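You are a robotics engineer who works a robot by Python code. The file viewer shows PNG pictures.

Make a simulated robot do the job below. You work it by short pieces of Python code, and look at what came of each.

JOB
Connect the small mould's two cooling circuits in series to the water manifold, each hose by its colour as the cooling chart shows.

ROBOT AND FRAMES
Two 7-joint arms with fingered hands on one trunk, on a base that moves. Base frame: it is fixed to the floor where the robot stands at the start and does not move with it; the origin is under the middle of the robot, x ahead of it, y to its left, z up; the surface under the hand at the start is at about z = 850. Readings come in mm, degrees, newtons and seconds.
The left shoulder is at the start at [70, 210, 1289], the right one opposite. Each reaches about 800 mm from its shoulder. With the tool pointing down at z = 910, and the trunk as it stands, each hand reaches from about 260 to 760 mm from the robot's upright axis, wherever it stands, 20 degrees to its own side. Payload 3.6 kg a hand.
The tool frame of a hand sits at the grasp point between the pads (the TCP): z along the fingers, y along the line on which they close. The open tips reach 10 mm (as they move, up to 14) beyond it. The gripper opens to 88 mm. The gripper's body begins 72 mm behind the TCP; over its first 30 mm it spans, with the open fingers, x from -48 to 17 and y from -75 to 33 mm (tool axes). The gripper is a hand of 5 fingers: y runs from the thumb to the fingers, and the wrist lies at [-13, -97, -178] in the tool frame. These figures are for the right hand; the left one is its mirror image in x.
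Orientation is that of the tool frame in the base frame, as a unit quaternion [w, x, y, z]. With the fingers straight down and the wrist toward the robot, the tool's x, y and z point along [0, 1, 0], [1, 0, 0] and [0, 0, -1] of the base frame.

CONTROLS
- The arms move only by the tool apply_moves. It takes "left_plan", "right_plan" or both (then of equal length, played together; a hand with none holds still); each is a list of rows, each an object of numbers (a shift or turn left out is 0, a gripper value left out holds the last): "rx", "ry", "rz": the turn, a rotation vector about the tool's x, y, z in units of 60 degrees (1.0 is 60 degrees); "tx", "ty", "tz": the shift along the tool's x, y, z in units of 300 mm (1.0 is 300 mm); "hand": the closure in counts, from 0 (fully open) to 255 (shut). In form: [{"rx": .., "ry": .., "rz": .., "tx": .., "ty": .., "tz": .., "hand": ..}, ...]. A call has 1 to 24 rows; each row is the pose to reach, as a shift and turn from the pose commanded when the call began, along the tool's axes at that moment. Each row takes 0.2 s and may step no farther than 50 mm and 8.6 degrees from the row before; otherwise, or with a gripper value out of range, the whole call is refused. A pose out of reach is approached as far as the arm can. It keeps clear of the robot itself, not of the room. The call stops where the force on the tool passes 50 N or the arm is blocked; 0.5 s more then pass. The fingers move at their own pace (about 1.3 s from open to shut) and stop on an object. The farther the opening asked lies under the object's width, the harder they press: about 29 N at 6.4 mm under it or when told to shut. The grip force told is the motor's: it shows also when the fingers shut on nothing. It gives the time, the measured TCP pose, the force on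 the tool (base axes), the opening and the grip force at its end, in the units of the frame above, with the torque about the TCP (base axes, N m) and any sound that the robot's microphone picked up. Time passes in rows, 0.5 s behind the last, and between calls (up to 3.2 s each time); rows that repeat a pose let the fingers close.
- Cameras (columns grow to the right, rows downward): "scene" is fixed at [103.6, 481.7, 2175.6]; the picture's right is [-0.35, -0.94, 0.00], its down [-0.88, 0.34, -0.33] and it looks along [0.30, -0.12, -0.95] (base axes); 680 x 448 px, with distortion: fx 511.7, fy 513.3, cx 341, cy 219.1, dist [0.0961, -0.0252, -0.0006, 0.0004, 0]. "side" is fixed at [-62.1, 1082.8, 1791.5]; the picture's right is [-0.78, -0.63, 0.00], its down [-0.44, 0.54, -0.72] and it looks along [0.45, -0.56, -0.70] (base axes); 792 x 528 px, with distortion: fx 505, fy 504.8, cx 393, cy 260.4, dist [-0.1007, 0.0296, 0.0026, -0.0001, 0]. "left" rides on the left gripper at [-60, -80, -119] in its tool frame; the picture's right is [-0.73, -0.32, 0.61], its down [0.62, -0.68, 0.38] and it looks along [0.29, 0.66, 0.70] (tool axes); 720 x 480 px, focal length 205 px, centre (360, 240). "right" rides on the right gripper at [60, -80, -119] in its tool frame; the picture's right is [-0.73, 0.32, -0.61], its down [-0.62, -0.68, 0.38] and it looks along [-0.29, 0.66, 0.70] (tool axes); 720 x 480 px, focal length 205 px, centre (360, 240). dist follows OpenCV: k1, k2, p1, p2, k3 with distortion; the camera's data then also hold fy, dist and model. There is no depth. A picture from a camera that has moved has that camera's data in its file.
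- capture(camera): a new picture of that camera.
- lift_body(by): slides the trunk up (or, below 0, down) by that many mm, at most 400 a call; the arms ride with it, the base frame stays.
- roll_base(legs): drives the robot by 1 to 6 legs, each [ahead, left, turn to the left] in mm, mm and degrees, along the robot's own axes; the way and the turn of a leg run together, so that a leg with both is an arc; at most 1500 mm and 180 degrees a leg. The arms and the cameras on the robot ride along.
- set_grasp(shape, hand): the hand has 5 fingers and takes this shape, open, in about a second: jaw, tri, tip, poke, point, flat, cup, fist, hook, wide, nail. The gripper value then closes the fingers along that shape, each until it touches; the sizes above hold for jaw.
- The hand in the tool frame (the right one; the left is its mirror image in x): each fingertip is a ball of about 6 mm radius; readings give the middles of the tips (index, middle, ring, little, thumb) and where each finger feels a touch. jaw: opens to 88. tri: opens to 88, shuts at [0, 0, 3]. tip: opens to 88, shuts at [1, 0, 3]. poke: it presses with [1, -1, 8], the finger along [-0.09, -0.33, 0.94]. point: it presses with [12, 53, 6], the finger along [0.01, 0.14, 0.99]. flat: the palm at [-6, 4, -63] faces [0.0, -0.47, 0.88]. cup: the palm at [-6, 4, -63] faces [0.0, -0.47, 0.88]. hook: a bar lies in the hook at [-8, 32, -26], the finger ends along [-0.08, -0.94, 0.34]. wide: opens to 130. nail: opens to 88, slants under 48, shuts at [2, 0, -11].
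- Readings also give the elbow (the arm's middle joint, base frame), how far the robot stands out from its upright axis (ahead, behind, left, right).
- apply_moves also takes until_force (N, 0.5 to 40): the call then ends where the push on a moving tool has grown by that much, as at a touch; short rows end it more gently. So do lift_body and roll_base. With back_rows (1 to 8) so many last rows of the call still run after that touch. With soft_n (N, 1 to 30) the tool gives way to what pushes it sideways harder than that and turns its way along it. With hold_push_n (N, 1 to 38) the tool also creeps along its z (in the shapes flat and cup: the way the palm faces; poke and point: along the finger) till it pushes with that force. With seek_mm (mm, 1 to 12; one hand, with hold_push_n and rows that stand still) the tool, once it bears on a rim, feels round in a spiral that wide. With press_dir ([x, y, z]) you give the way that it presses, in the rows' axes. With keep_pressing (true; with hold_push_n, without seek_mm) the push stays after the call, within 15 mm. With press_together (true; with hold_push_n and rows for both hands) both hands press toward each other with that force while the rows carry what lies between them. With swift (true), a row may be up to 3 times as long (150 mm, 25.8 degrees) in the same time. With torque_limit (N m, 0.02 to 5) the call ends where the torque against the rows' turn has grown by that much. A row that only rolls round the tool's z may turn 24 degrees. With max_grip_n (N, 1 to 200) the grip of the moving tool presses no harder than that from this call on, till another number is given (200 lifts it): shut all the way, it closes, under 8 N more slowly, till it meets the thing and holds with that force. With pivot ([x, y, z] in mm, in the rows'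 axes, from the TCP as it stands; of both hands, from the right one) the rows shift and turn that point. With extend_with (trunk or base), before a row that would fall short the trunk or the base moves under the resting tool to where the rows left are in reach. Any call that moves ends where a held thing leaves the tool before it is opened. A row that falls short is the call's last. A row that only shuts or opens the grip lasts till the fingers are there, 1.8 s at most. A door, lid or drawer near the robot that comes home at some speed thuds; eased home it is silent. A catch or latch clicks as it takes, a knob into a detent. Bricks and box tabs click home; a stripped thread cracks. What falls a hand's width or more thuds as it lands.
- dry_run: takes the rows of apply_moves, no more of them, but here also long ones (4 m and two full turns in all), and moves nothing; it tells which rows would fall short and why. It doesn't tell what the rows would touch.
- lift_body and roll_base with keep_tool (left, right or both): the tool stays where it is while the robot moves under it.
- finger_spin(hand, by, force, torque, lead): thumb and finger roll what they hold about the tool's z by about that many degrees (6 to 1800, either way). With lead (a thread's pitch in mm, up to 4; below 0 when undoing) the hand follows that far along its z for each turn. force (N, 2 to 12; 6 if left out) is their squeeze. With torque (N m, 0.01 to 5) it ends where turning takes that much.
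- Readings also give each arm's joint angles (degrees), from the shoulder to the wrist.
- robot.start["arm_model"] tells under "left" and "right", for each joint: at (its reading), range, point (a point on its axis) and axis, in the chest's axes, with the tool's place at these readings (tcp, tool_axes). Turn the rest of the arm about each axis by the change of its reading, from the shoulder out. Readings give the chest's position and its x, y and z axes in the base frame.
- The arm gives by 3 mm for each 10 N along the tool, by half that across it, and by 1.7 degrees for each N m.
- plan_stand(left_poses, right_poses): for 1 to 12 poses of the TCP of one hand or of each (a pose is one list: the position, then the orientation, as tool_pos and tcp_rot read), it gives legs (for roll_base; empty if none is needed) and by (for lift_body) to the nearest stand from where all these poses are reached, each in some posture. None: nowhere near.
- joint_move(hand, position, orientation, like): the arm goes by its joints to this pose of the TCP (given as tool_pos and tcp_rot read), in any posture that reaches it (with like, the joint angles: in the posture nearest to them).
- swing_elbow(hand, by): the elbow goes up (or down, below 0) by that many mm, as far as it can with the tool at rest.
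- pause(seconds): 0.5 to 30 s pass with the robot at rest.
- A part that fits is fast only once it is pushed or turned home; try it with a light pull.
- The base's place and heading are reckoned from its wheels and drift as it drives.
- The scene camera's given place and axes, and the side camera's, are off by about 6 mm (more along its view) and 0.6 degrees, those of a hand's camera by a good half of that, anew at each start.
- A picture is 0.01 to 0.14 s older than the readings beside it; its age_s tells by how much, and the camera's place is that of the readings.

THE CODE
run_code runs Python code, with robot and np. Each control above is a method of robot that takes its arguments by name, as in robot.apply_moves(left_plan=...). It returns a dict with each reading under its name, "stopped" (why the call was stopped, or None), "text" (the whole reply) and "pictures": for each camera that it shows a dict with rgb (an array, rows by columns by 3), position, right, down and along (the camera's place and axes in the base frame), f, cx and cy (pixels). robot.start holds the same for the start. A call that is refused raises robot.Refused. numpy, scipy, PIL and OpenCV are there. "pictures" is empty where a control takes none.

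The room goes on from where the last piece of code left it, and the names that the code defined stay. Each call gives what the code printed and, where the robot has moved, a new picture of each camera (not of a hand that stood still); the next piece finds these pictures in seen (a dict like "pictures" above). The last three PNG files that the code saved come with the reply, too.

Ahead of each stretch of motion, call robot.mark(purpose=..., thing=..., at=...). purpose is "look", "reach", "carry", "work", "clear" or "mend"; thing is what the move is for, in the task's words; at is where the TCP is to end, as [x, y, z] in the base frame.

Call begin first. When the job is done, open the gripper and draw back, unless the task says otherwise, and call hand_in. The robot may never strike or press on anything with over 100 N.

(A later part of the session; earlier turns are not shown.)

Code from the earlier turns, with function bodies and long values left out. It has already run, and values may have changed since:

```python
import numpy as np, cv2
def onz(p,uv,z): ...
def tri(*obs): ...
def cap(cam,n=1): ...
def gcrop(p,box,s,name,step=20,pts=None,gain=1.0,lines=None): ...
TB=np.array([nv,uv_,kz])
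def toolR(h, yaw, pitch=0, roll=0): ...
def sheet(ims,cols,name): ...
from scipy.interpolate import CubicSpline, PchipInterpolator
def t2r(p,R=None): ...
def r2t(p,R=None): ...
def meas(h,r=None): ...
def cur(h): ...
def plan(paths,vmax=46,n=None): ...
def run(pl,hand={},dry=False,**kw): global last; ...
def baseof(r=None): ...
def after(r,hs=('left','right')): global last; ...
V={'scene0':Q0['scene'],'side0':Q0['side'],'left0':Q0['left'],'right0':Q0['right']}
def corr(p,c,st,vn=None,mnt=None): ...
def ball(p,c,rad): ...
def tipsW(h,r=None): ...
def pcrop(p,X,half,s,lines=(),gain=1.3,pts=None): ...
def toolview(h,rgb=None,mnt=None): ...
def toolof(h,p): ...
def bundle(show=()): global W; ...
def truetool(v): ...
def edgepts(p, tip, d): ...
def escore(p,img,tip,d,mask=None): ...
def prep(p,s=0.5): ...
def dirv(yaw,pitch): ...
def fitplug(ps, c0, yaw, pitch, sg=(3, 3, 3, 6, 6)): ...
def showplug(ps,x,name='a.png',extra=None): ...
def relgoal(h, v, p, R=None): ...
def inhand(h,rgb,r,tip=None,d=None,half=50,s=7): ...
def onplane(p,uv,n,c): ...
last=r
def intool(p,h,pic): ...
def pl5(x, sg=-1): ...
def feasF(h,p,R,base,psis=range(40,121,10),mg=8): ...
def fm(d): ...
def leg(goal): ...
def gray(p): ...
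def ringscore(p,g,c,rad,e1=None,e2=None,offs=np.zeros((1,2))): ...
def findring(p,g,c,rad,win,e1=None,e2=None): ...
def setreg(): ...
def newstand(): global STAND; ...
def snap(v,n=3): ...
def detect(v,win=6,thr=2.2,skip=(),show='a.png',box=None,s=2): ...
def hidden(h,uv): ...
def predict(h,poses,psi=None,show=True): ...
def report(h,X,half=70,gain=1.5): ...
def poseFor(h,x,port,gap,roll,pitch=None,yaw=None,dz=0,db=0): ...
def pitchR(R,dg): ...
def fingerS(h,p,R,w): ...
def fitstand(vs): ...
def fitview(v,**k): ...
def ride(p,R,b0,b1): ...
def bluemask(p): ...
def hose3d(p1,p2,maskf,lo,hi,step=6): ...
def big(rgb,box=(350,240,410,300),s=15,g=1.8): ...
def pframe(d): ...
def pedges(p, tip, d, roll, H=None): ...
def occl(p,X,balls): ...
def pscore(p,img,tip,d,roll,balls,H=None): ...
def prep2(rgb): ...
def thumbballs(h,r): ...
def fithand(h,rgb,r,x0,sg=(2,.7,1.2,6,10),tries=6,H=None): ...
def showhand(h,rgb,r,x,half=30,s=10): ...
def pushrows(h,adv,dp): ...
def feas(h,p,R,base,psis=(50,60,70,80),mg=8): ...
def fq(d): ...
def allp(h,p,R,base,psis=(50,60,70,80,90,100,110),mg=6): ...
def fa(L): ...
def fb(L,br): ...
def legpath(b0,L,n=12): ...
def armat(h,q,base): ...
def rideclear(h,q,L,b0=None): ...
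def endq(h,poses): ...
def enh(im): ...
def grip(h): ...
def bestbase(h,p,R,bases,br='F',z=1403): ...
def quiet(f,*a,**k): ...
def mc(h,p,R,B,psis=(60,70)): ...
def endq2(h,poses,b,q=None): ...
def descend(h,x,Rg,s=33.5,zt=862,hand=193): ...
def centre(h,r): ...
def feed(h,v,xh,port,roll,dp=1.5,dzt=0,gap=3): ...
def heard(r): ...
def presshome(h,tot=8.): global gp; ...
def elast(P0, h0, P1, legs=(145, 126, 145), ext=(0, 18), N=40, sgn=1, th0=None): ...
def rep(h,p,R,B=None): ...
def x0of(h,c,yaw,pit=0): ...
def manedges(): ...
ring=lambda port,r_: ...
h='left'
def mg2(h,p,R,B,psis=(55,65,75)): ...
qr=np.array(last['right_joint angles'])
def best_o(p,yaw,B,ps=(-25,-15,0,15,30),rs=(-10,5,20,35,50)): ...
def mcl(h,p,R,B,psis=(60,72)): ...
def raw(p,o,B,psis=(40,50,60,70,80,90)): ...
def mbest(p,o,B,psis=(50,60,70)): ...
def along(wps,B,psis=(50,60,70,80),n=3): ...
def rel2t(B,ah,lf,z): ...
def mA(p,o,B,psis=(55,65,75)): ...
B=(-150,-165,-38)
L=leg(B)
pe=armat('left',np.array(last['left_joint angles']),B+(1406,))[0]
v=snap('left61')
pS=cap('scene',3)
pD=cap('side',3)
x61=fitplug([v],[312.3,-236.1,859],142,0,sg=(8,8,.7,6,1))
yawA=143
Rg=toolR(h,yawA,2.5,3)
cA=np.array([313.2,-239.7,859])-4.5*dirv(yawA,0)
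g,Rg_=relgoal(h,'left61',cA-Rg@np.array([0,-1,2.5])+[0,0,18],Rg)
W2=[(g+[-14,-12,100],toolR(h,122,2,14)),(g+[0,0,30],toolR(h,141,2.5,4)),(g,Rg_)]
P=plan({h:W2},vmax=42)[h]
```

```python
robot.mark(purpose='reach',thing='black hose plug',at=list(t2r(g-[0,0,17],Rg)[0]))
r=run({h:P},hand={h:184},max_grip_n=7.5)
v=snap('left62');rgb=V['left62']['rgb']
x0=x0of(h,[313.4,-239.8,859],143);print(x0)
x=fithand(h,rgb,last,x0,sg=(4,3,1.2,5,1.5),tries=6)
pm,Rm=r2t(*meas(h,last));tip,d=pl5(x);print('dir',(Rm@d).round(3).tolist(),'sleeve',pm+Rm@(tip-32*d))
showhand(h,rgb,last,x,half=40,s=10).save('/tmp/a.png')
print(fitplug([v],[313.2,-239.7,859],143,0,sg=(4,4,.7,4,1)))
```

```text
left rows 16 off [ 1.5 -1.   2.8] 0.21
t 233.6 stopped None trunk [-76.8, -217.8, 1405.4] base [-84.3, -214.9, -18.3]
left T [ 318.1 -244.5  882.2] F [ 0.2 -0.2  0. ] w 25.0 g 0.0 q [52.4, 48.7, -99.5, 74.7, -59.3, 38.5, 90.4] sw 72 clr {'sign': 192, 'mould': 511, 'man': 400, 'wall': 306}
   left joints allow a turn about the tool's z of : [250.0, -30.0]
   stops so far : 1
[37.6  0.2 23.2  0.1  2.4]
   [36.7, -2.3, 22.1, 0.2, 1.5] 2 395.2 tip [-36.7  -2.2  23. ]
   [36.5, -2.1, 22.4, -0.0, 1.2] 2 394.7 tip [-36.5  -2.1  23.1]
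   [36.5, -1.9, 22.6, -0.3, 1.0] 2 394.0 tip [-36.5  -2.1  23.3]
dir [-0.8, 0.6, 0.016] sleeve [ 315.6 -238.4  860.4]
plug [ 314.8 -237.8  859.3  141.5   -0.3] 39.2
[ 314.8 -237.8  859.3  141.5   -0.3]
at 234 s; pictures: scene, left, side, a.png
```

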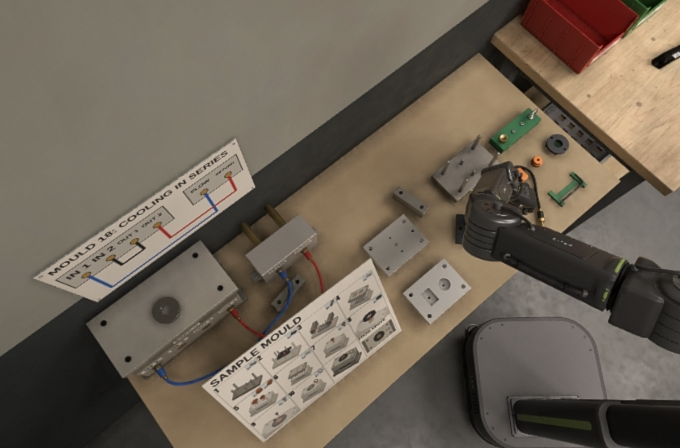

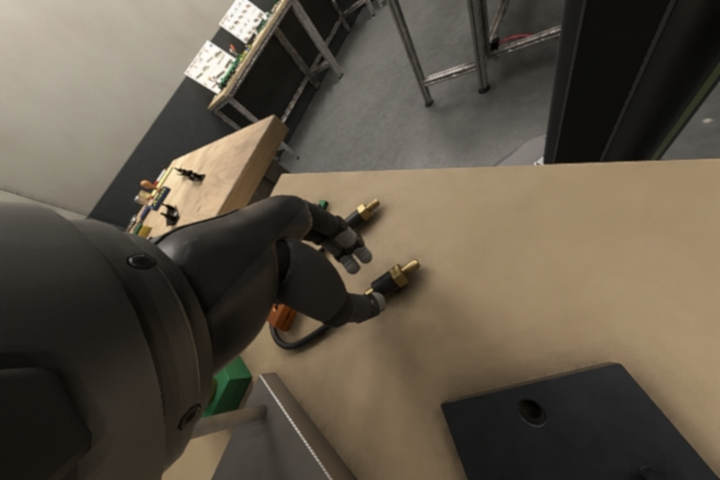

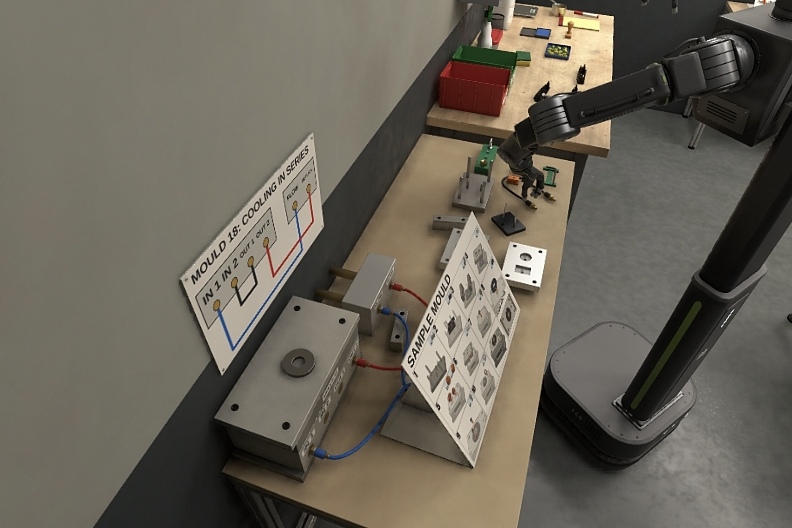

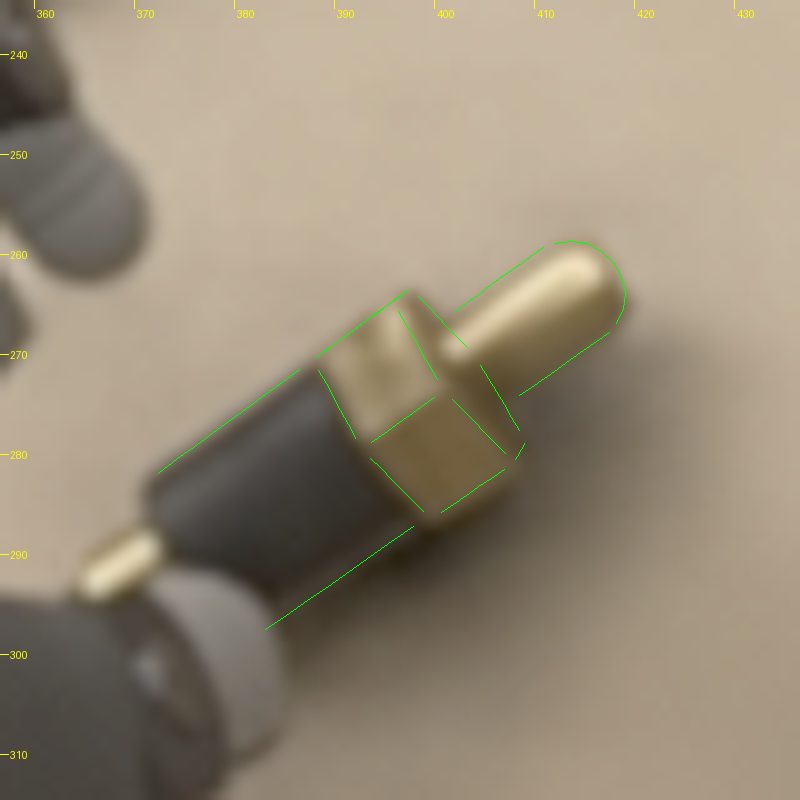

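```python
x=np.array([36.6,-1.8,22.8,-0.2,1.5,2]);Rg=toolR(h,142.7,2.5,3)
r=descend(h,x,Rg,s=36.5,hand=193)
pm,Rm=r2t(*meas(h,last));print([ (pm+Rm@np.array(f)).round(1).tolist() for f in r['left_fingertips']],r.get('left_touch'))
v=snap('left63');rgb=V['left63']['rgb']
x=fithand(h,rgb,last,[36.5,-1,3,0,2],sg=(3,2,1.2,5,1.5),tries=4)
showhand(h,rgb,last,x,half=40,s=10).save('/tmp/a.png')
```

```text
plug [ 319.  -241.5  859.5] yaw 142.7 pitch 0.9
left rows 8 off [ 2.2 -1.7  6.6] 0.32
t 236.0 stopped stopped in row 8 (left hand): the force on the tool changed by as much as was asked; the commanded pose now lies on the row's line, as far along as the tool got trunk [-76.5, -217.7, 1405.3] base [-84.3, -214.9, -18.3]
left T [ 319.8 -243.7  862.2] F [ 0.1 -0.6  0.7] w 21.6 g 0.1 q [49.5, 45.9, -97.8, 69.0, -57.2, 39.2, 86.0] sw 72 clr {'sign': 193, 'mould': 515, 'man': 396, 'wall': 304}
   left_touch : [None, [11.1, 15.8, 10.2], None, None, None]
   left joints allow a turn about the tool's z of : [250.0, -30.0]
   stops so far : 1
   stopped in row 8 (left hand) : the force on the tool changed by as much as was asked; the commanded pose now lies on the row's line, as far along as the tool got
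[[304.7, -251.6, 858.8], [316.2, -262.1, 856.8], [340.1, -255.1, 907.8], [347.9, -259.0, 913.3], [330.1, -229.4, 859.5]] [None, [11.1, 15.8, 10.2], None, None, None]
   [38.8, -1.9, 2.4, 0.1, 2.3] 59 439.3 tip [-38.7  -1.8   4. ]
   [38.9, -1.4, 2.5, -1.0, 1.6] 59 438.9 tip [-38.9  -2.1   3.7]
   [38.8, -1.5, 2.2, 0.6, 2.5] 6 423.1 tip [-38.8  -1.1   3.9]
at 236 s; pictures: scene, left, side, a.png
```

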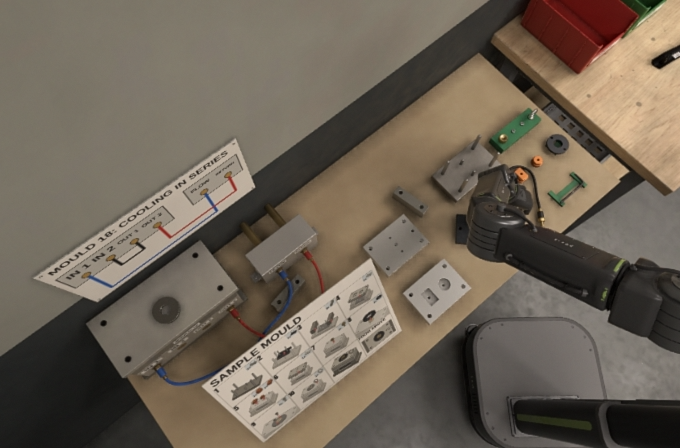

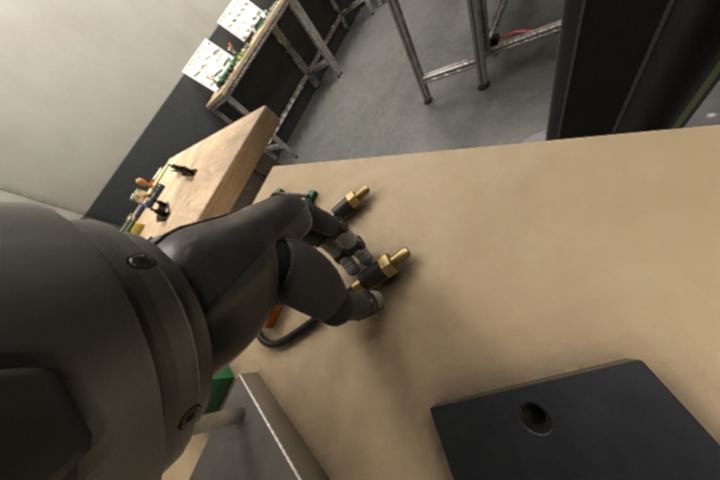

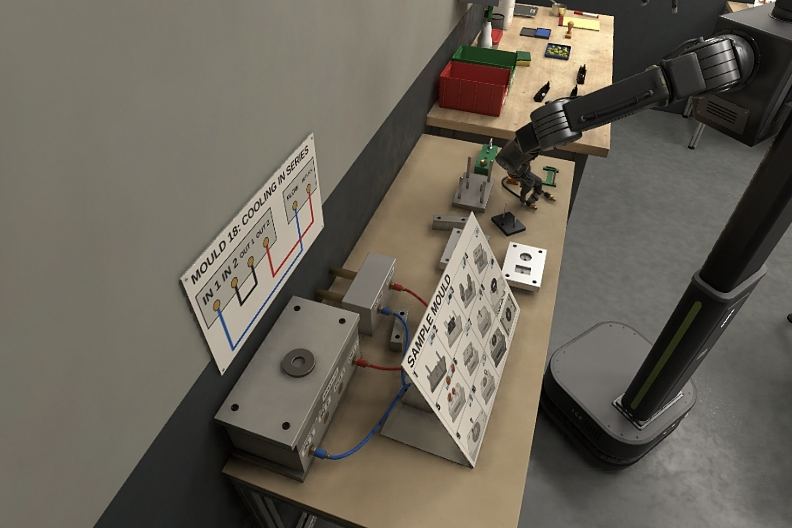

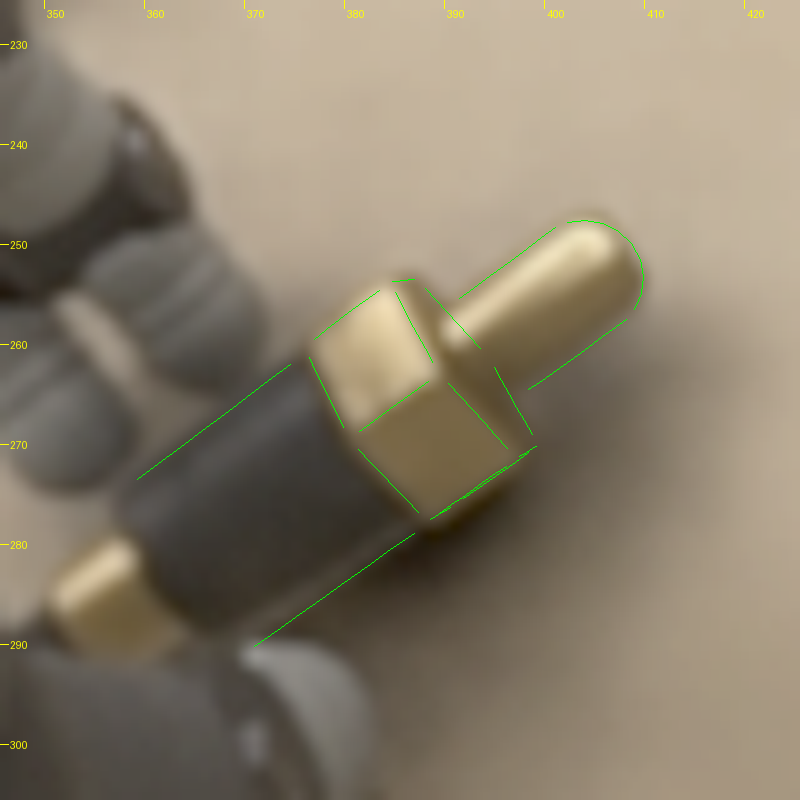

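```python
pc,Rc=cur(h);sh=2.4*dirv(143,0)
r=run({h:[(pc+sh+[0,0,.6],Rc)]})
pc,Rc=cur(h)
r=run({h:[(pc,Rc)]*2},hold_push_n=2)
pm,Rm=r2t(*meas(h,last));print([ (pm+Rm@np.array(f)).round(1).tolist() for f in r['left_fingertips']],r.get('left_touch'))
v=snap('left64');rgb=V['left64']['rgb']
x=fithand(h,rgb,last,[36.5,-1.5,2,0,2],sg=(3,2,1.2,5,1.5),tries=4)
```

```text
left rows 1 off [0.2 2.5 1.7] 0.0
t 236.8 stopped None trunk [-76.8, -217.7, 1405.4] base [-84.3, -214.9, -18.3]
left T [ 318.2 -239.8  864.5] F [-0.5 -0.3  0.5] w 21.4 g 0.1 q [49.8, 46.6, -98.2, 70.4, -57.6, 38.7, 86.8] sw 72 clr {'sign': 190, 'mould': 511, 'man': 394, 'wall': 306}
   left joints allow a turn about the tool's z of : [250.0, -30.0]
   stops so far : 1
left rows 2 off [-1.   1.7  0.5] 0.0
t 237.4 stopped None trunk [-76.8, -217.8, 1405.4] base [-84.3, -214.9, -18.3]
left T [ 316.9 -240.5  863.3] F [ 0.1 -0.3 -0.1] w 21.4 g 0.0 q [49.7, 46.5, -98.2, 70.2, -57.6, 38.7, 86.7] sw 72 clr {'sign': 191, 'mould': 513, 'man': 395, 'wall': 307}
   left_mean force : [0.5, -0.03, -0.18]
   right_mean force : [-0.14, -0.46, 0.09]
   left joints allow a turn about the tool's z of : [250.0, -30.0]
   stops so far : 1
[[301.8, -248.4, 859.9], [311.4, -257.9, 858.7], [337.2, -251.9, 908.9], [345.0, -255.9, 914.4], [327.2, -226.2, 860.6]] None
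   [36.3, -3.7, 2.0, 1.8, 2.5] 60 429.3 tip [-36.3  -2.5   3.5]
   [36.6, -3.3, 1.3, 0.7, 2.6] 6 413.8 tip [-36.6  -2.9   3. ]
   [36.4, -1.4, 1.8, -2.5, 2.8] 6 402.0 tip [-36.4  -3.    3.6]
at 237 s; pictures: scene, left, side
```

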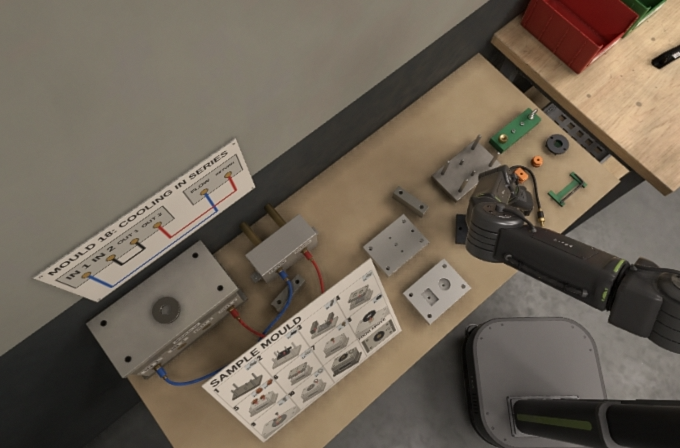

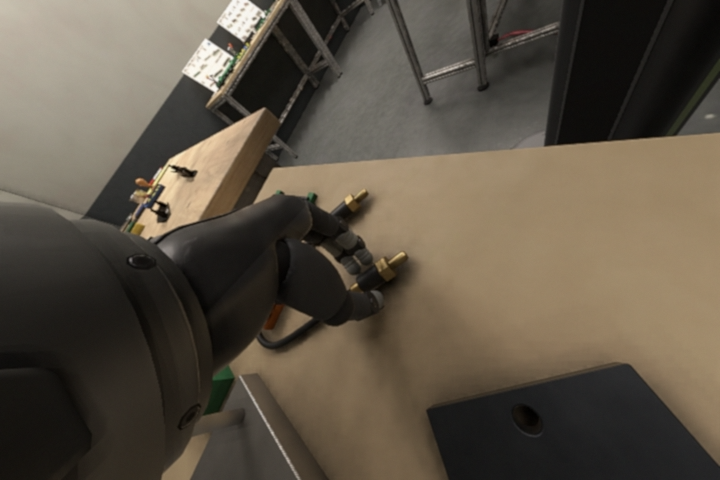

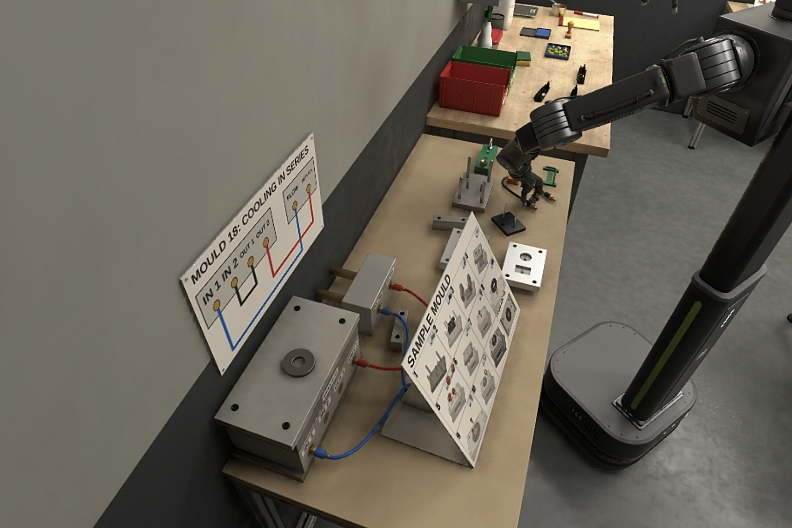

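```python
pc,Rc=cur(h)
r=run({h:[(pc-[0,0,.8],Rc)]*2},hold_push_n=2)
pm,Rm=r2t(*meas(h,last));print([ (pm+Rm@np.array(f)).round(1).tolist() for f in r['left_fingertips']],r.get('left_touch'))
if r.get('left_touch') and any(t is not None for t in r['left_touch']):
    pc,Rc=cur(h)
    r=run({h:[(pc-[0,0,.7],Rc)]*3},hand={h:255},max_grip_n=7.5)
    c_=centre(h,r);print(c_,r['left_fingertips'])
    v=snap('left65');rgb=V['left65']['rgb']
    x=fithand(h,rgb,last,[36.5,c_[1] if c_ is not None else -1.5,2,0,2],sg=(3,.7,1.2,5,3),tries=4)
    showhand(h,rgb,last,x,half=40,s=10).save('/tmp/a.png')
```

```text
left rows 2 off [ 0.2 -0.5 -1.2] 0.32
t 238.3 stopped None trunk [-79.0, -218.0, 1406.9] base [-84.3, -214.9, -18.3]
left T [ 317.2 -241.1  861.3] F [-0.  -0.6  2.8] w 21.6 g 0.1 q [49.3, 46.1, -97.8, 69.4, -57.2, 38.8, 85.9] sw 72 clr {'sign': 192, 'mould': 513, 'man': 395, 'wall': 307}
   left_touch : [None, [9.8, 16.0, 9.6], None, None, None]
   left joints allow a turn about the tool's z of : [250.0, -30.0]
   stops so far : 1
[[302.1, -248.9, 857.9], [312.5, -258.9, 857.3], [337.4, -252.1, 907.0], [345.2, -256.1, 912.5], [327.5, -226.7, 858.5]] [None, [9.8, 16.0, 9.6], None, None, None]
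left rows 3 off [ 1.   0.1 -0.6] 0.32
t 239.8 stopped None trunk [-77.9, -218.5, 1407.5] base [-84.3, -214.9, -18.3]
left T [ 318.2 -241.   860. ] F [ 0.  -0.2  0.1] w 13.4 g 5.5 q [49.2, 46.1, -97.9, 69.3, -57.2, 38.8, 85.9] sw 72 clr {'sign': 191, 'mould': 513, 'man': 394, 'wall': 306}
   left_mean force : [-0.09, -0.07, 0.03]
   left_touch : [[-6.6, 7.5, 3.2], [5.6, 8.0, 3.4], None, None, [-0.6, -8.4, 3.1]]
   right_mean force : [-0.18, -0.17, -0.34]
   left joints allow a turn about the tool's z of : [250.0, -30.0]
   stops so far : 1
mid of tips [ 0.3 -0.3  2.7] mid of touches [-0.6 -0.3  3.2]
[-0.1 -0.3  3. ] [[-6.6, 12.4, 3.1], [8.0, 11.4, 3.1], [20.6, -5.0, -53.6], [30.6, -5.2, -57.1], [-0.1, -12.6, 2.3]]
   [37.2, -0.7, 1.0, -6.8, 2.3] 23 389.4 tip [-36.9  -5.1   2.5]
   [37.2, -1.0, 0.6, -6.5, 2.9] 23 388.5 tip [-36.9  -5.2   2.5]
   [36.4, 0.3, 1.7, -7.0, 4.8] 23 379.6 tip [-36.   -4.2   4.8]
at 240 s; pictures: scene, left, side, a.png
```

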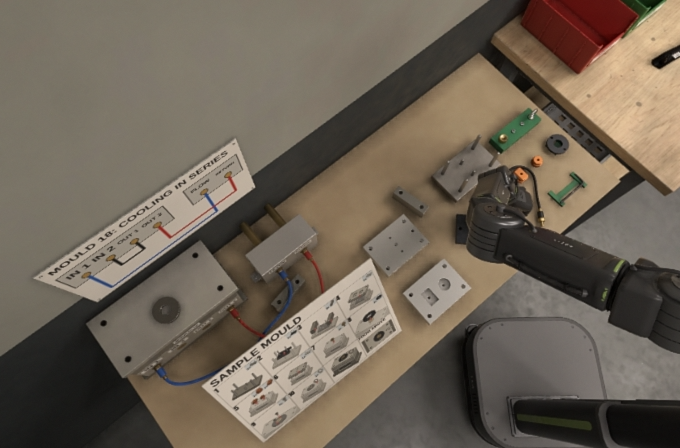

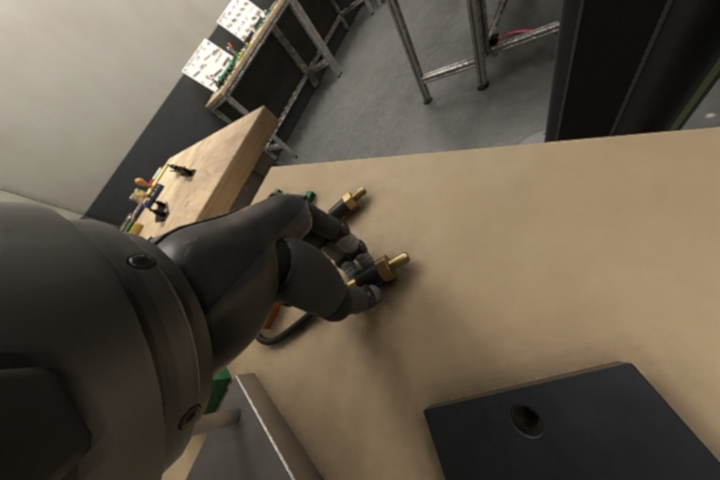

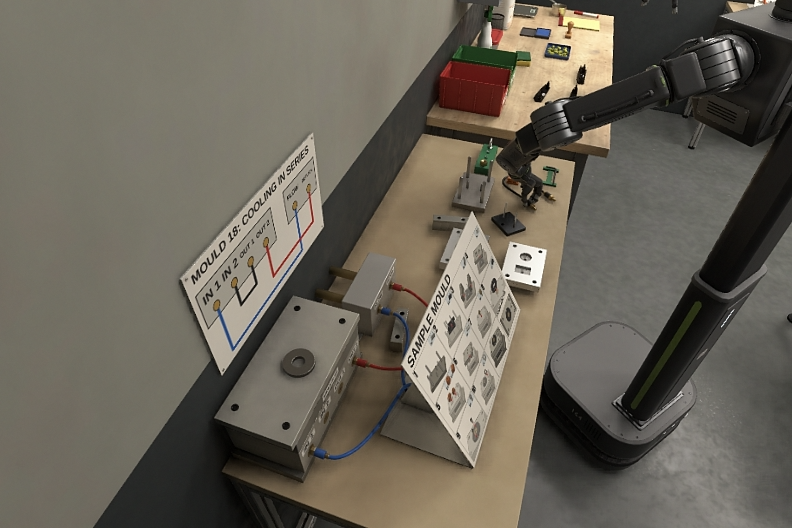

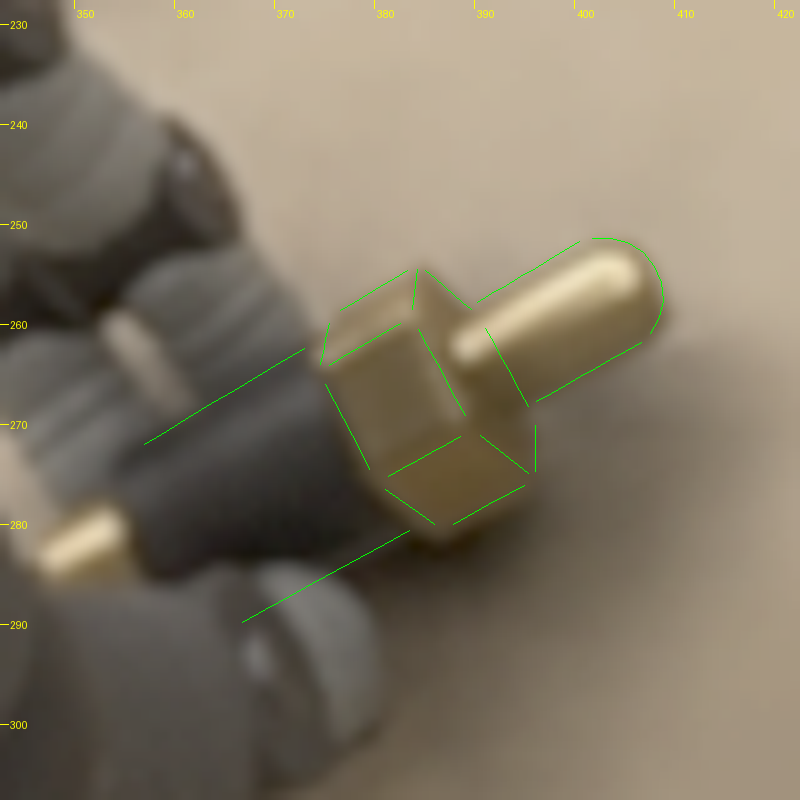

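```python
pc,Rc=cur(h)
W3=[(np.array([320,-242.5,885.]),Rc),(np.array([326,-247,915.]),Rc),(np.array([339,-257,958.]),toolR(h,142,1,6)),(np.array([346,-264,1008.]),toolR(h,137,0,13)),(np.array([328,-252,1080.]),toolR(h,116,0,28))]
P=plan({h:W3},vmax=26)[h];print(len(P),predict(h,P,show=False));print(endq(h,P))
robot.mark(purpose='carry',thing='black hose',at=list(t2r(*P[-1])[0]))
r=run({h:P},max_grip_n=9)
c_=centre(h,r);print(c_,r['left_fingertips'])
v=snap('left66');rgb=V['left66']['rgb']
x=fithand(h,rgb,last,[37,c_[1] if c_ is not None else -1.5,1.5,-6,2],sg=(3,.7,1.2,5,6),tries=4)
showhand(h,rgb,last,x,half=40,s=10).save('/tmp/a.png')
pD=cap('side',3);pS=cap('scene',3)
sheet([gcrop(pD,(470,90,610,230),6,None,step=20,gain=1.3),gcrop(pS,(470,120,610,260),6,None,step=20,gain=1.3)],2,'c.png')
```

```text
14 193.34800145690883
[  93.6   52.6 -118.5  109.3  -87.8   60.7  117.9]
left rows 14 off [ 0.5 -2.5 -0.9] 0.68
t 243.3 stopped None trunk [-77.6, -218.7, 1407.5] base [-84.3, -214.9, -18.3]
left T [ 328.4 -254.5 1079.1] F [-0.4  0.1 -1. ] w 12.3 g 6.3 q [87.7, 53.7, -110.6, 109.7, -91.1, 65.3, 118.9] sw 77 clr {'sign': 268, 'mould': 563, 'man': 475, 'wall': 335}
   left_touch : [[-7.3, 8.0, 1.8], [6.5, 8.6, 2.8], None, None, [-0.7, -7.0, 2.9]]
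   left joints allow a turn about the tool's z of : [80.0, -40.0]
   stops so far : 1
mid of tips [-0.1 -0.   2.3] mid of touches [-0.5  0.7  2.6]
[-0.3  0.3  2.4] [[-6.6, 12.4, 3.1], [8.0, 11.4, 2.9], [21.6, -3.9, -55.4], [31.1, -4.5, -59.0], [-1.0, -12.0, 1.6]]
   [36.9, 0.4, 1.1, -9.2, -2.5] 14 566.6 tip [-36.4  -5.5  -0.6]
   [36.9, 0.5, 0.9, -9.4, -1.8] 14 564.8 tip [-36.4  -5.5  -0.3]
   [36.7, -0.3, -0.2, -7.9, -0.2] 13 557.3 tip [-36.4  -5.3  -0.3]
at 243 s; pictures: scene, left, side, a.png, c.png
```

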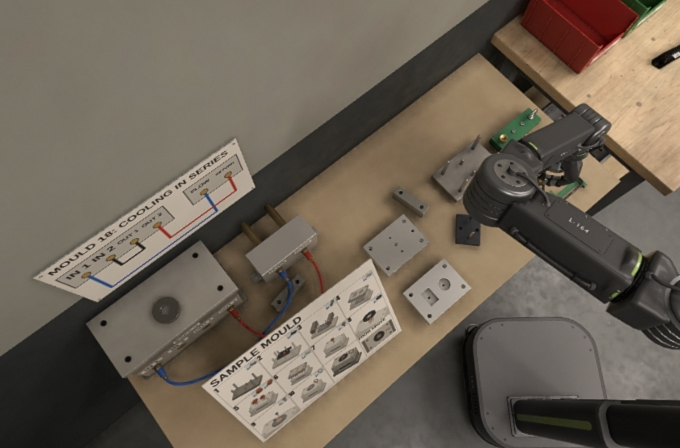

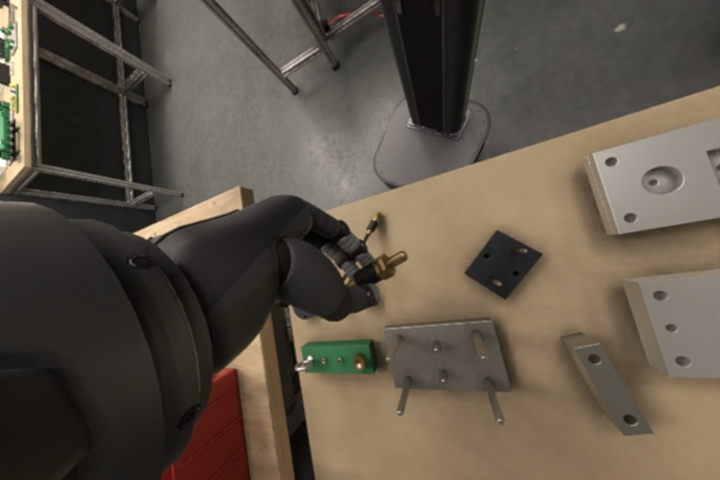

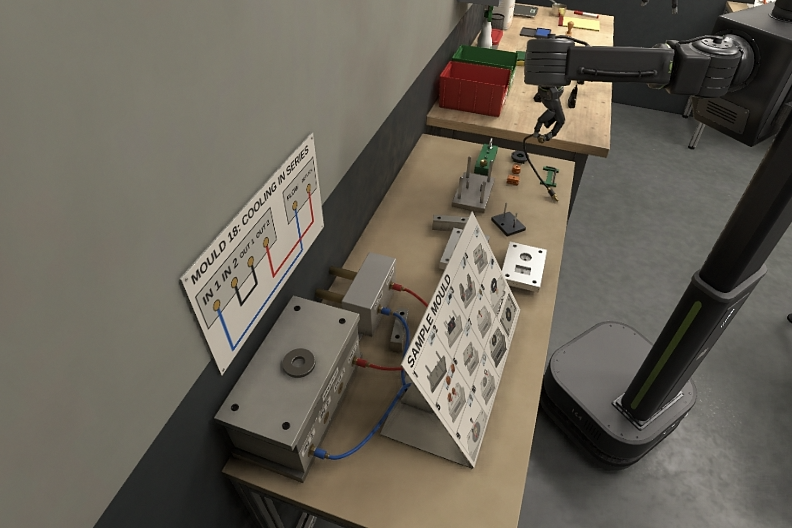

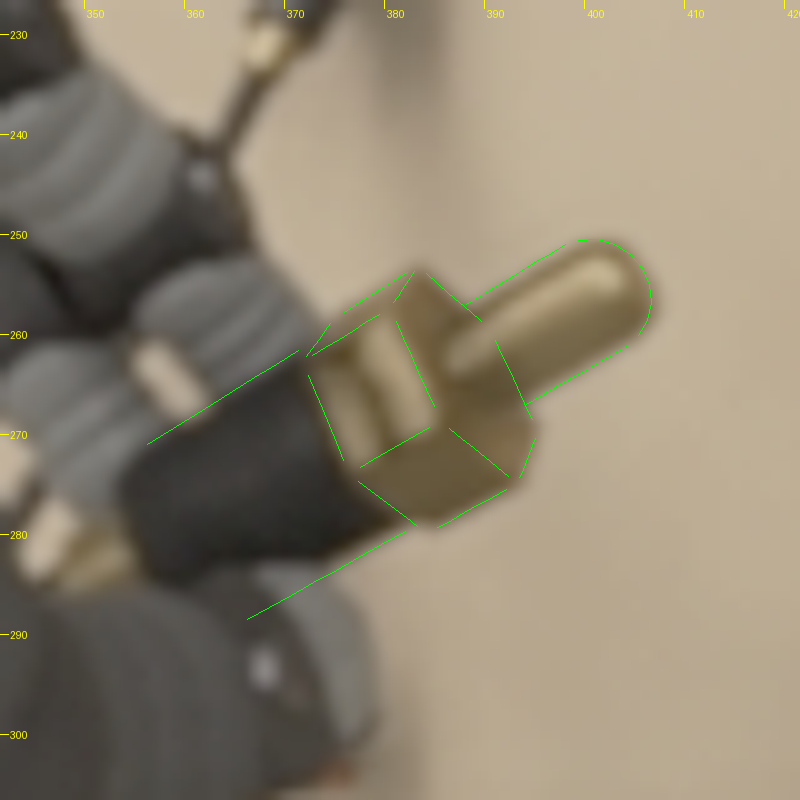

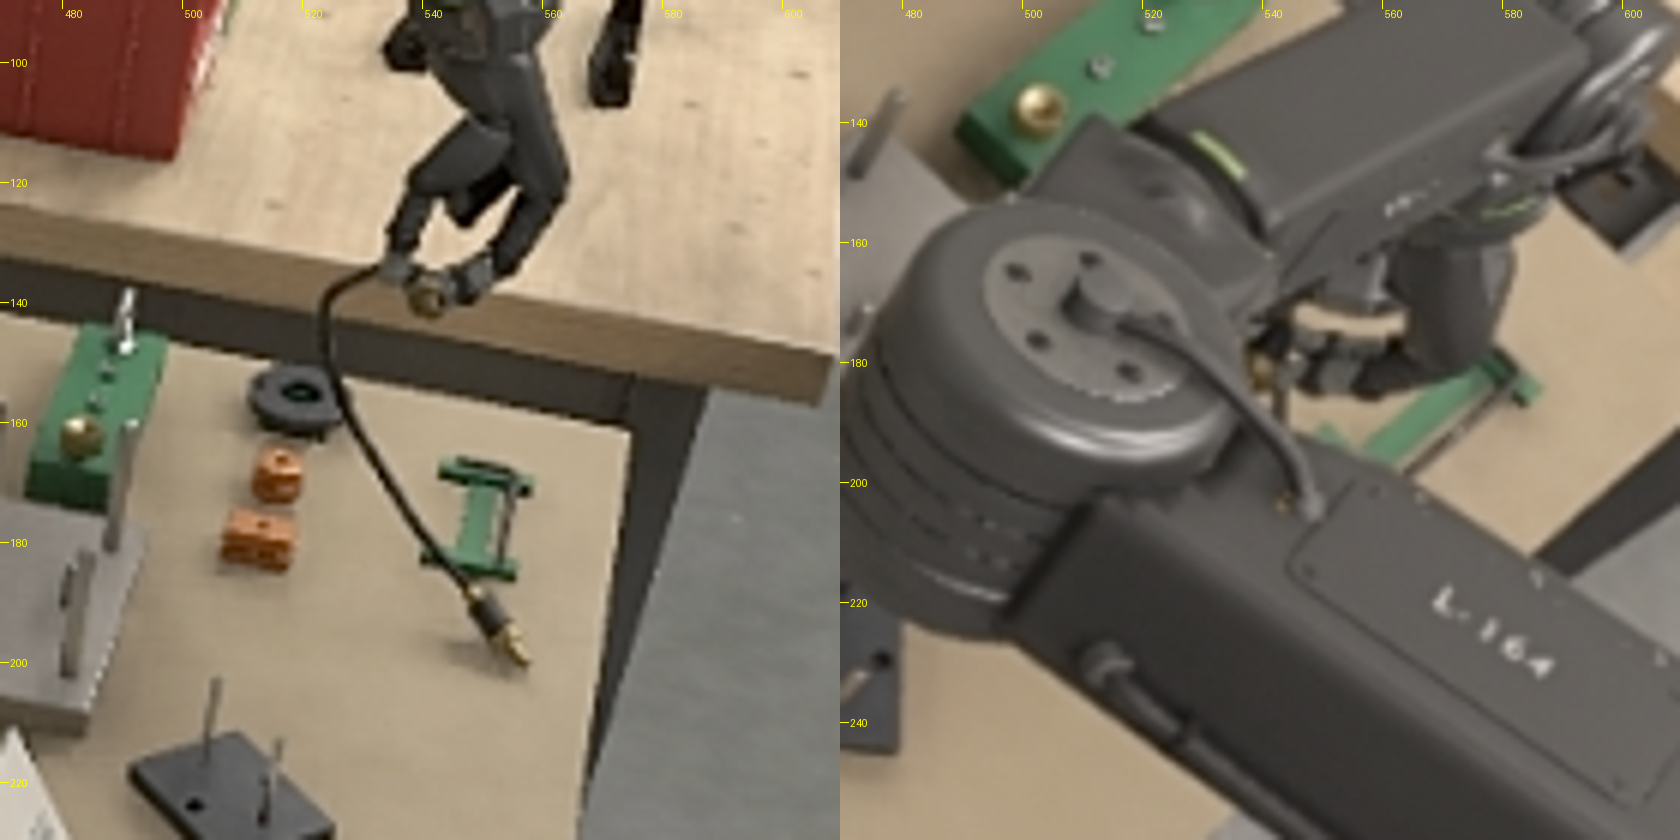

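```python
B=baseof()
W4=[(np.array([320,-246,1130.]),toolR(h,88,0,38)),(np.array([326,-260,1178.]),toolR(h,38,2,45)),(np.array(rel2t(B,468,218,1205)),toolR(h,B[2]+8,8,45))]
P=plan({h:W4},vmax=43)[h];print(len(P));predict(h,P[::3]+P[-1:])
run({h:P},dry=True);
```

```text
22
0 [ 326.8 -251.  1085.5] 77 [  88.6   54.5 -111.1  110.8  -91.3   65.7  116.8] 15 arm 271 {'sign': 387, 'mould': 705, 'man': 538, 'wall': 363}
1 [ 320.6 -246.4 1120.2] 77 [  95.1   55.4 -113.3  119.7  -95.8   71.2  107.3] 10 arm 286 {'sign': 395, 'mould': 714, 'man': 547, 'wall': 396}
2 [ 320.7 -247.8 1147. ] 69 [ 110.8   54.  -127.6  125.7  -95.2   66.3   91.7] 15 arm 329 {'sign': 402, 'mould': 719, 'man': 557, 'wall': 400}
3 [ 323.6 -254.8 1168.1] 61 [ 124.6   51.3 -140.5  128.9  -93.2   58.5   71.9] 7 arm 357 {'sign': 414, 'mould': 728, 'man': 561, 'wall': 382}
4 [ 327.4 -262.8 1182.5] 65 [ 125.3   56.2 -138.3  129.7  -94.1   60.3   48.3] 9 arm 355 {'sign': 412, 'mould': 729, 'man': 559, 'wall': 363}
5 [ 333.  -271.7 1193.9] 65 [ 128.6   57.6 -140.3  127.2  -90.    58.5   21.3] 7 arm 358 {'sign': 412, 'mould': 727, 'man': 556, 'wall': 344}
6 [ 340.3 -282.2 1202.2] 73 [ 119.4   62.4 -127.6  122.4  -88.3   64.6   -6.3] 16 arm 325 {'sign': 420, 'mould': 732, 'man': 558, 'wall': 330}
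7 [ 346. -290. 1205.] 81 [ 105.2   64.6 -110.3  118.1  -89.    71.4  -24.2] 10 arm 293 {'sign': 420, 'mould': 734, 'man': 562, 'wall': 324}
8 [ 346. -290. 1205.] 81 [ 105.2   64.6 -110.3  118.1  -89.    71.4  -24.2] 10 arm 293 {'sign': 420, 'mould': 734, 'man': 562, 'wall': 324}
every row is in reach
left fingertips at the last pose, as now bent (base frame): [[441.0, -156.0, 1194.0], [426.0, -155.0, 1192.0], [411.0, -124.0, 1243.0], [401.0, -121.0, 1246.0], [431.0, -172.0, 1210.0]]
at 243 s; pictures: scene, side
```

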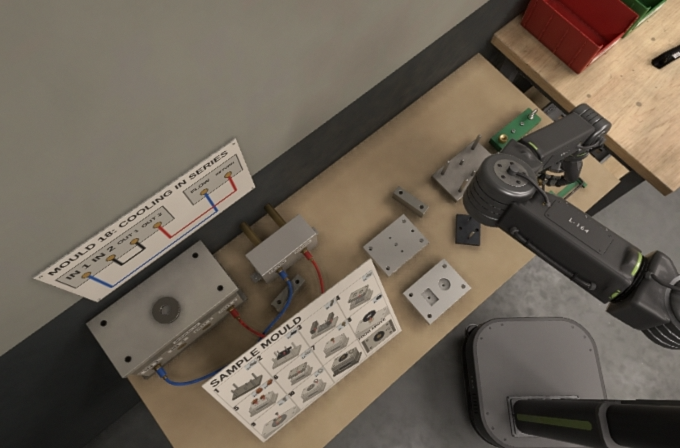

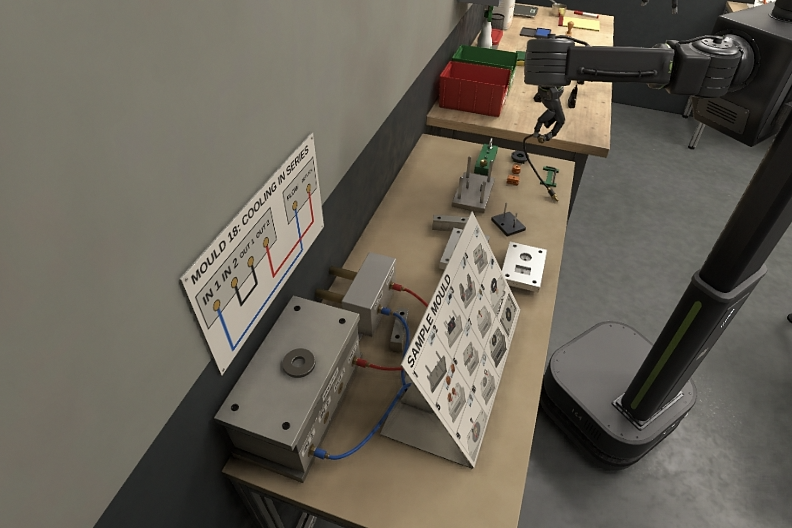

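```python
robot.mark(purpose='carry',thing='black hose',at=list(t2r(*P[-1])[0]))
r=run({h:P},max_grip_n=9.5)
c_=centre(h,r);print(c_,r['left_fingertips'])
v=snap('left67');rgb=V['left67']['rgb']
x=fithand(h,rgb,last,[37,c_[1] if c_ is not None else -1.5,1.5,-8,-2],sg=(3,.7,1.2,5,6),tries=4)
pD=cap('side',1);pS=cap('scene',1)
sheet([gcrop(pD,(470,60,610,230),5,None,step=20,gain=1.3),gcrop(pS,(470,110,610,280),5,None,step=20,gain=1.3)],2,'c.png')
```

```text
left rows 22 off [-0.9 -3.4 -0.7] 0.35
t 248.1 stopped None trunk [-77.8, -218.3, 1407.5] base [-84.3, -214.9, -18.3]
left T [ 345.1 -293.4 1204.3] F [-0.5  0.6 -0.4] w 11.6 g 9.0 q [110.8, 62.8, -116.6, 118.4, -87.5, 69.1, -23.1] sw 78 clr {'sign': 305, 'mould': 578, 'man': 520, 'wall': 324}
   left_touch : [[-7.3, 7.6, 1.7], [6.7, 8.9, 2.9], None, None, [-0.4, -6.7, 2.5]]
   left joints allow a turn about the tool's z of : [100.0, -230.0]
   stops so far : 1
mid of tips [0.1 0.1 2.2] mid of touches [-0.3  0.8  2.4]
[-0.1  0.4  2.3] [[-7.6, 10.9, 3.9], [7.6, 10.7, 2.6], [21.6, -3.9, -55.4], [31.1, -4.5, -59.0], [0.3, -10.7, 1.2]]
   [37.3, 0.2, 0.5, -11.9, -0.6] 12 532.2 tip [-36.5  -7.5   0. ]
   [37.1, 0.1, 0.5, -11.5, -0.3] 12 532.0 tip [-36.4  -7.3   0.2]
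   [37.5, 1.1, 1.5, -13.4, -2.4] 13 520.6 tip [-36.4  -7.6  -0.1]
at 252 s; pictures: scene, left, side, c.png
```

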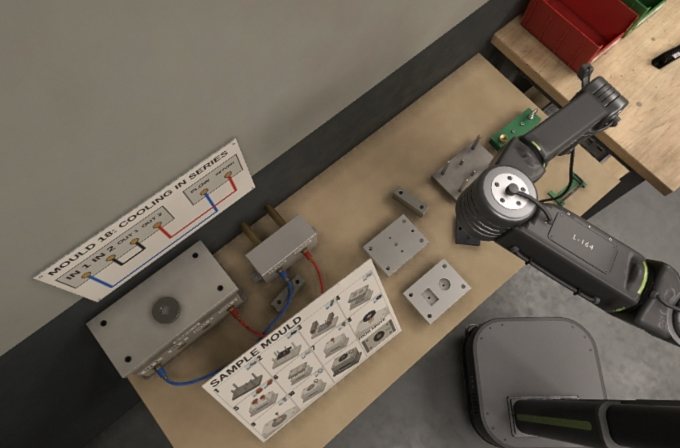

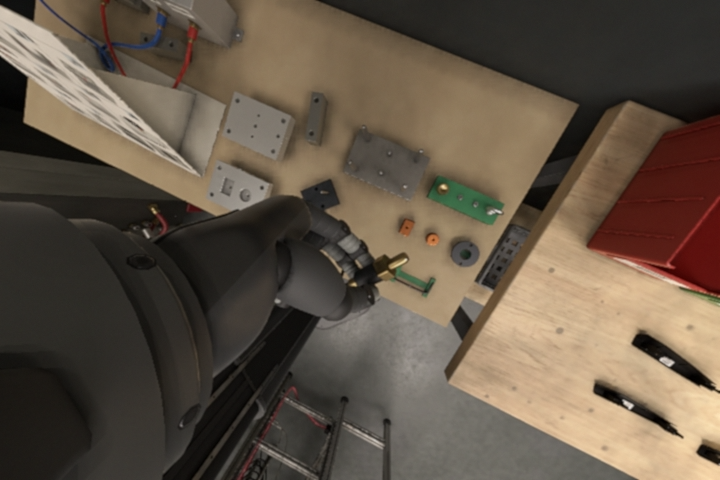

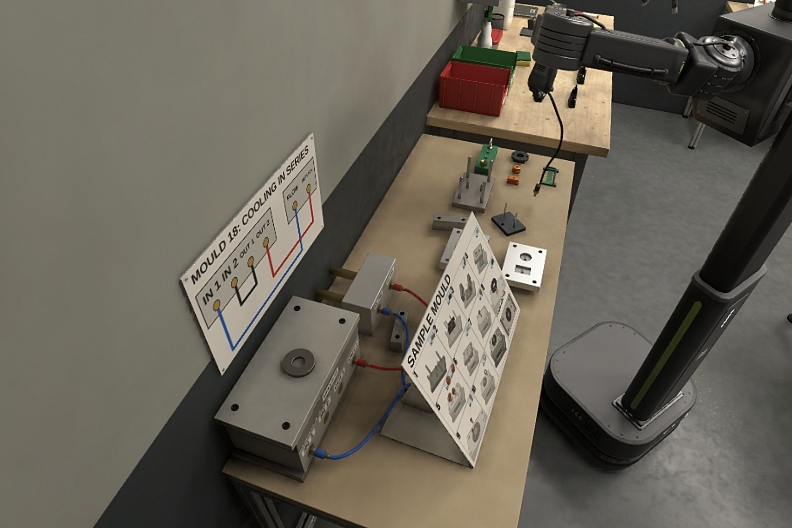

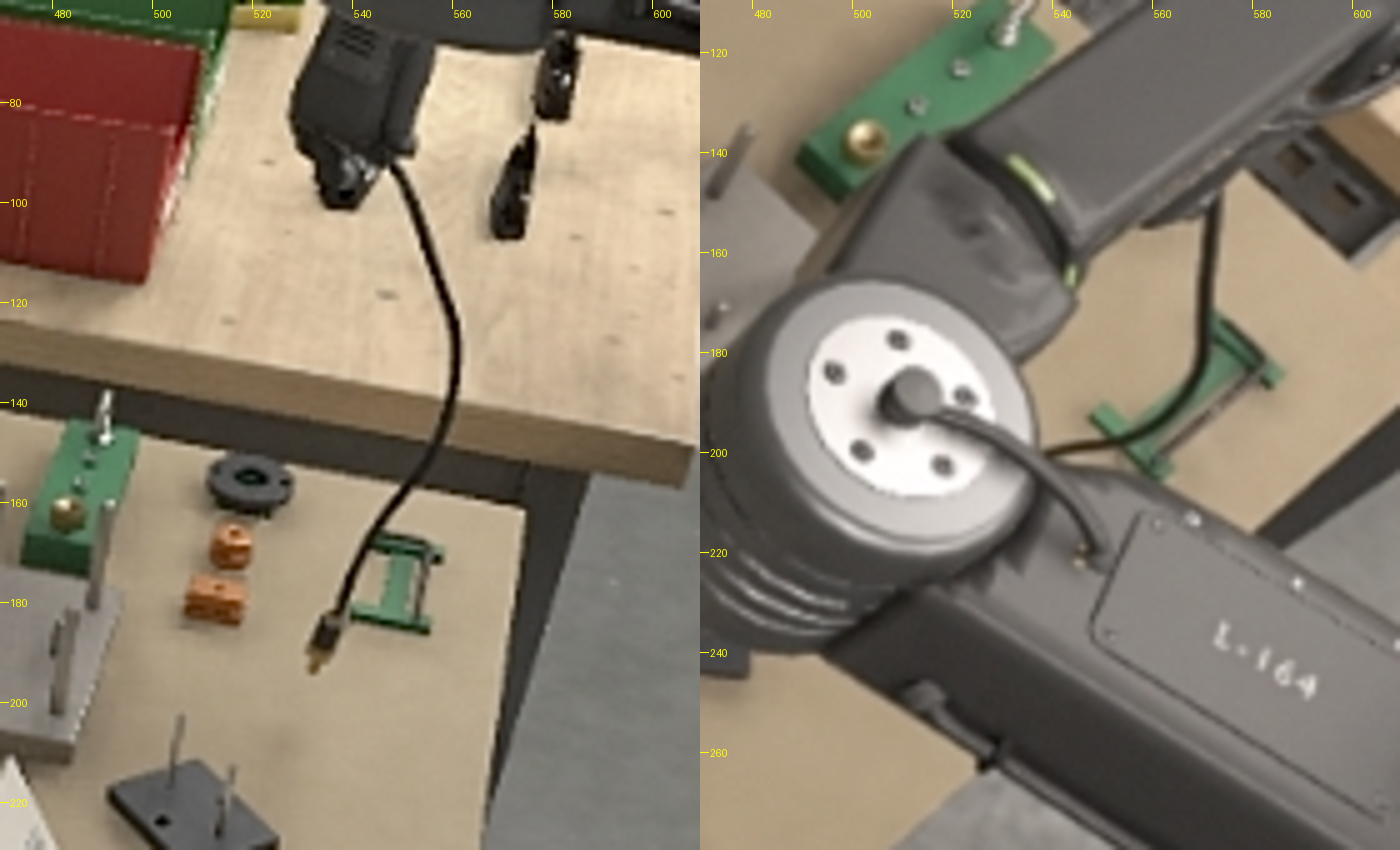

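```python
def dense(pts,n=200):
    pts=np.array(pts,float);s=np.r_[0,np.cumsum(np.linalg.norm(np.diff(pts,axis=0),axis=1))];return PchipInterpolator(s,pts)(np.linspace(0,s[-1],n))
cD=corr(pD,'side',None);cS=corr(pS,'scene',None)
sd=dense([(548,93),(554,105),(559,118),(561,130),(559,143),(553,155),(546,167),(540,177),(537,183),(532.5,194)])
for u in [(573,148),(571,165),(570,180),(566,190),(558,196),(548,199),(540,200)]:
    res=[(tri((cS,u),(cD,w)),w) for w in sd];(X,e),w=min(res,key=lambda t:t[0][1].sum());print(u,w.round(),(TB@X).round(),e.round(1))
for z in(880,900,920,940): print(z,(TB@onz(cD,(532.5,194),z)).round(),(TB@onz(cD,(537,183),z+40)).round())
# plate with ring
for uv in [(510,242),(546,249),(540,287),(503,279)]: print('plate',(TB@onz(cD,uv,880)).round())
for uv in [(441,259),(471,287),(430,324),(402,293)]: print('plate',(TB@onz(cS,uv,880)).round())
gcrop(pD,(480,190,570,310),8,'a.png',step=10,gain=1.2)
```

```text
(573, 148) [550.  96.] [ 320. -285. 1184.] [0.1 0.1]
(571, 165) [556. 109.] [ 298. -270. 1159.] [0.2 0.2]
(570, 180) [549. 162.] [ 280. -398.  918.] [0. 0.]
(566, 190) [559. 144.] [ 267. -290. 1046.] [0.8 0.8]
(558, 196) [559. 144.] [ 268. -252. 1067.] [0.7 0.7]
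(548, 199) [553. 156.] [ 278. -253. 1026.] [0. 0.]
(540, 200) [560. 121.] [ 283. -145. 1190.] [0.1 0.1]
880 [ 308. -259.  880.] [ 302. -262.  920.]
900 [ 308. -230.  900.] [ 303. -232.  940.]
920 [ 308. -202.  920.] [ 303. -202.  960.]
940 [ 308. -173.  940.] [ 303. -172.  980.]
plate [337. -18. 880.]
plate [240. -22. 880.]
plate [238. 124. 880.]
plate [330. 127. 880.]
plate [341.  -5. 880.]
plate [240. -13. 880.]
plate [239. 131. 880.]
plate [340. 132. 880.]
at 252 s; pictures: a.png
```

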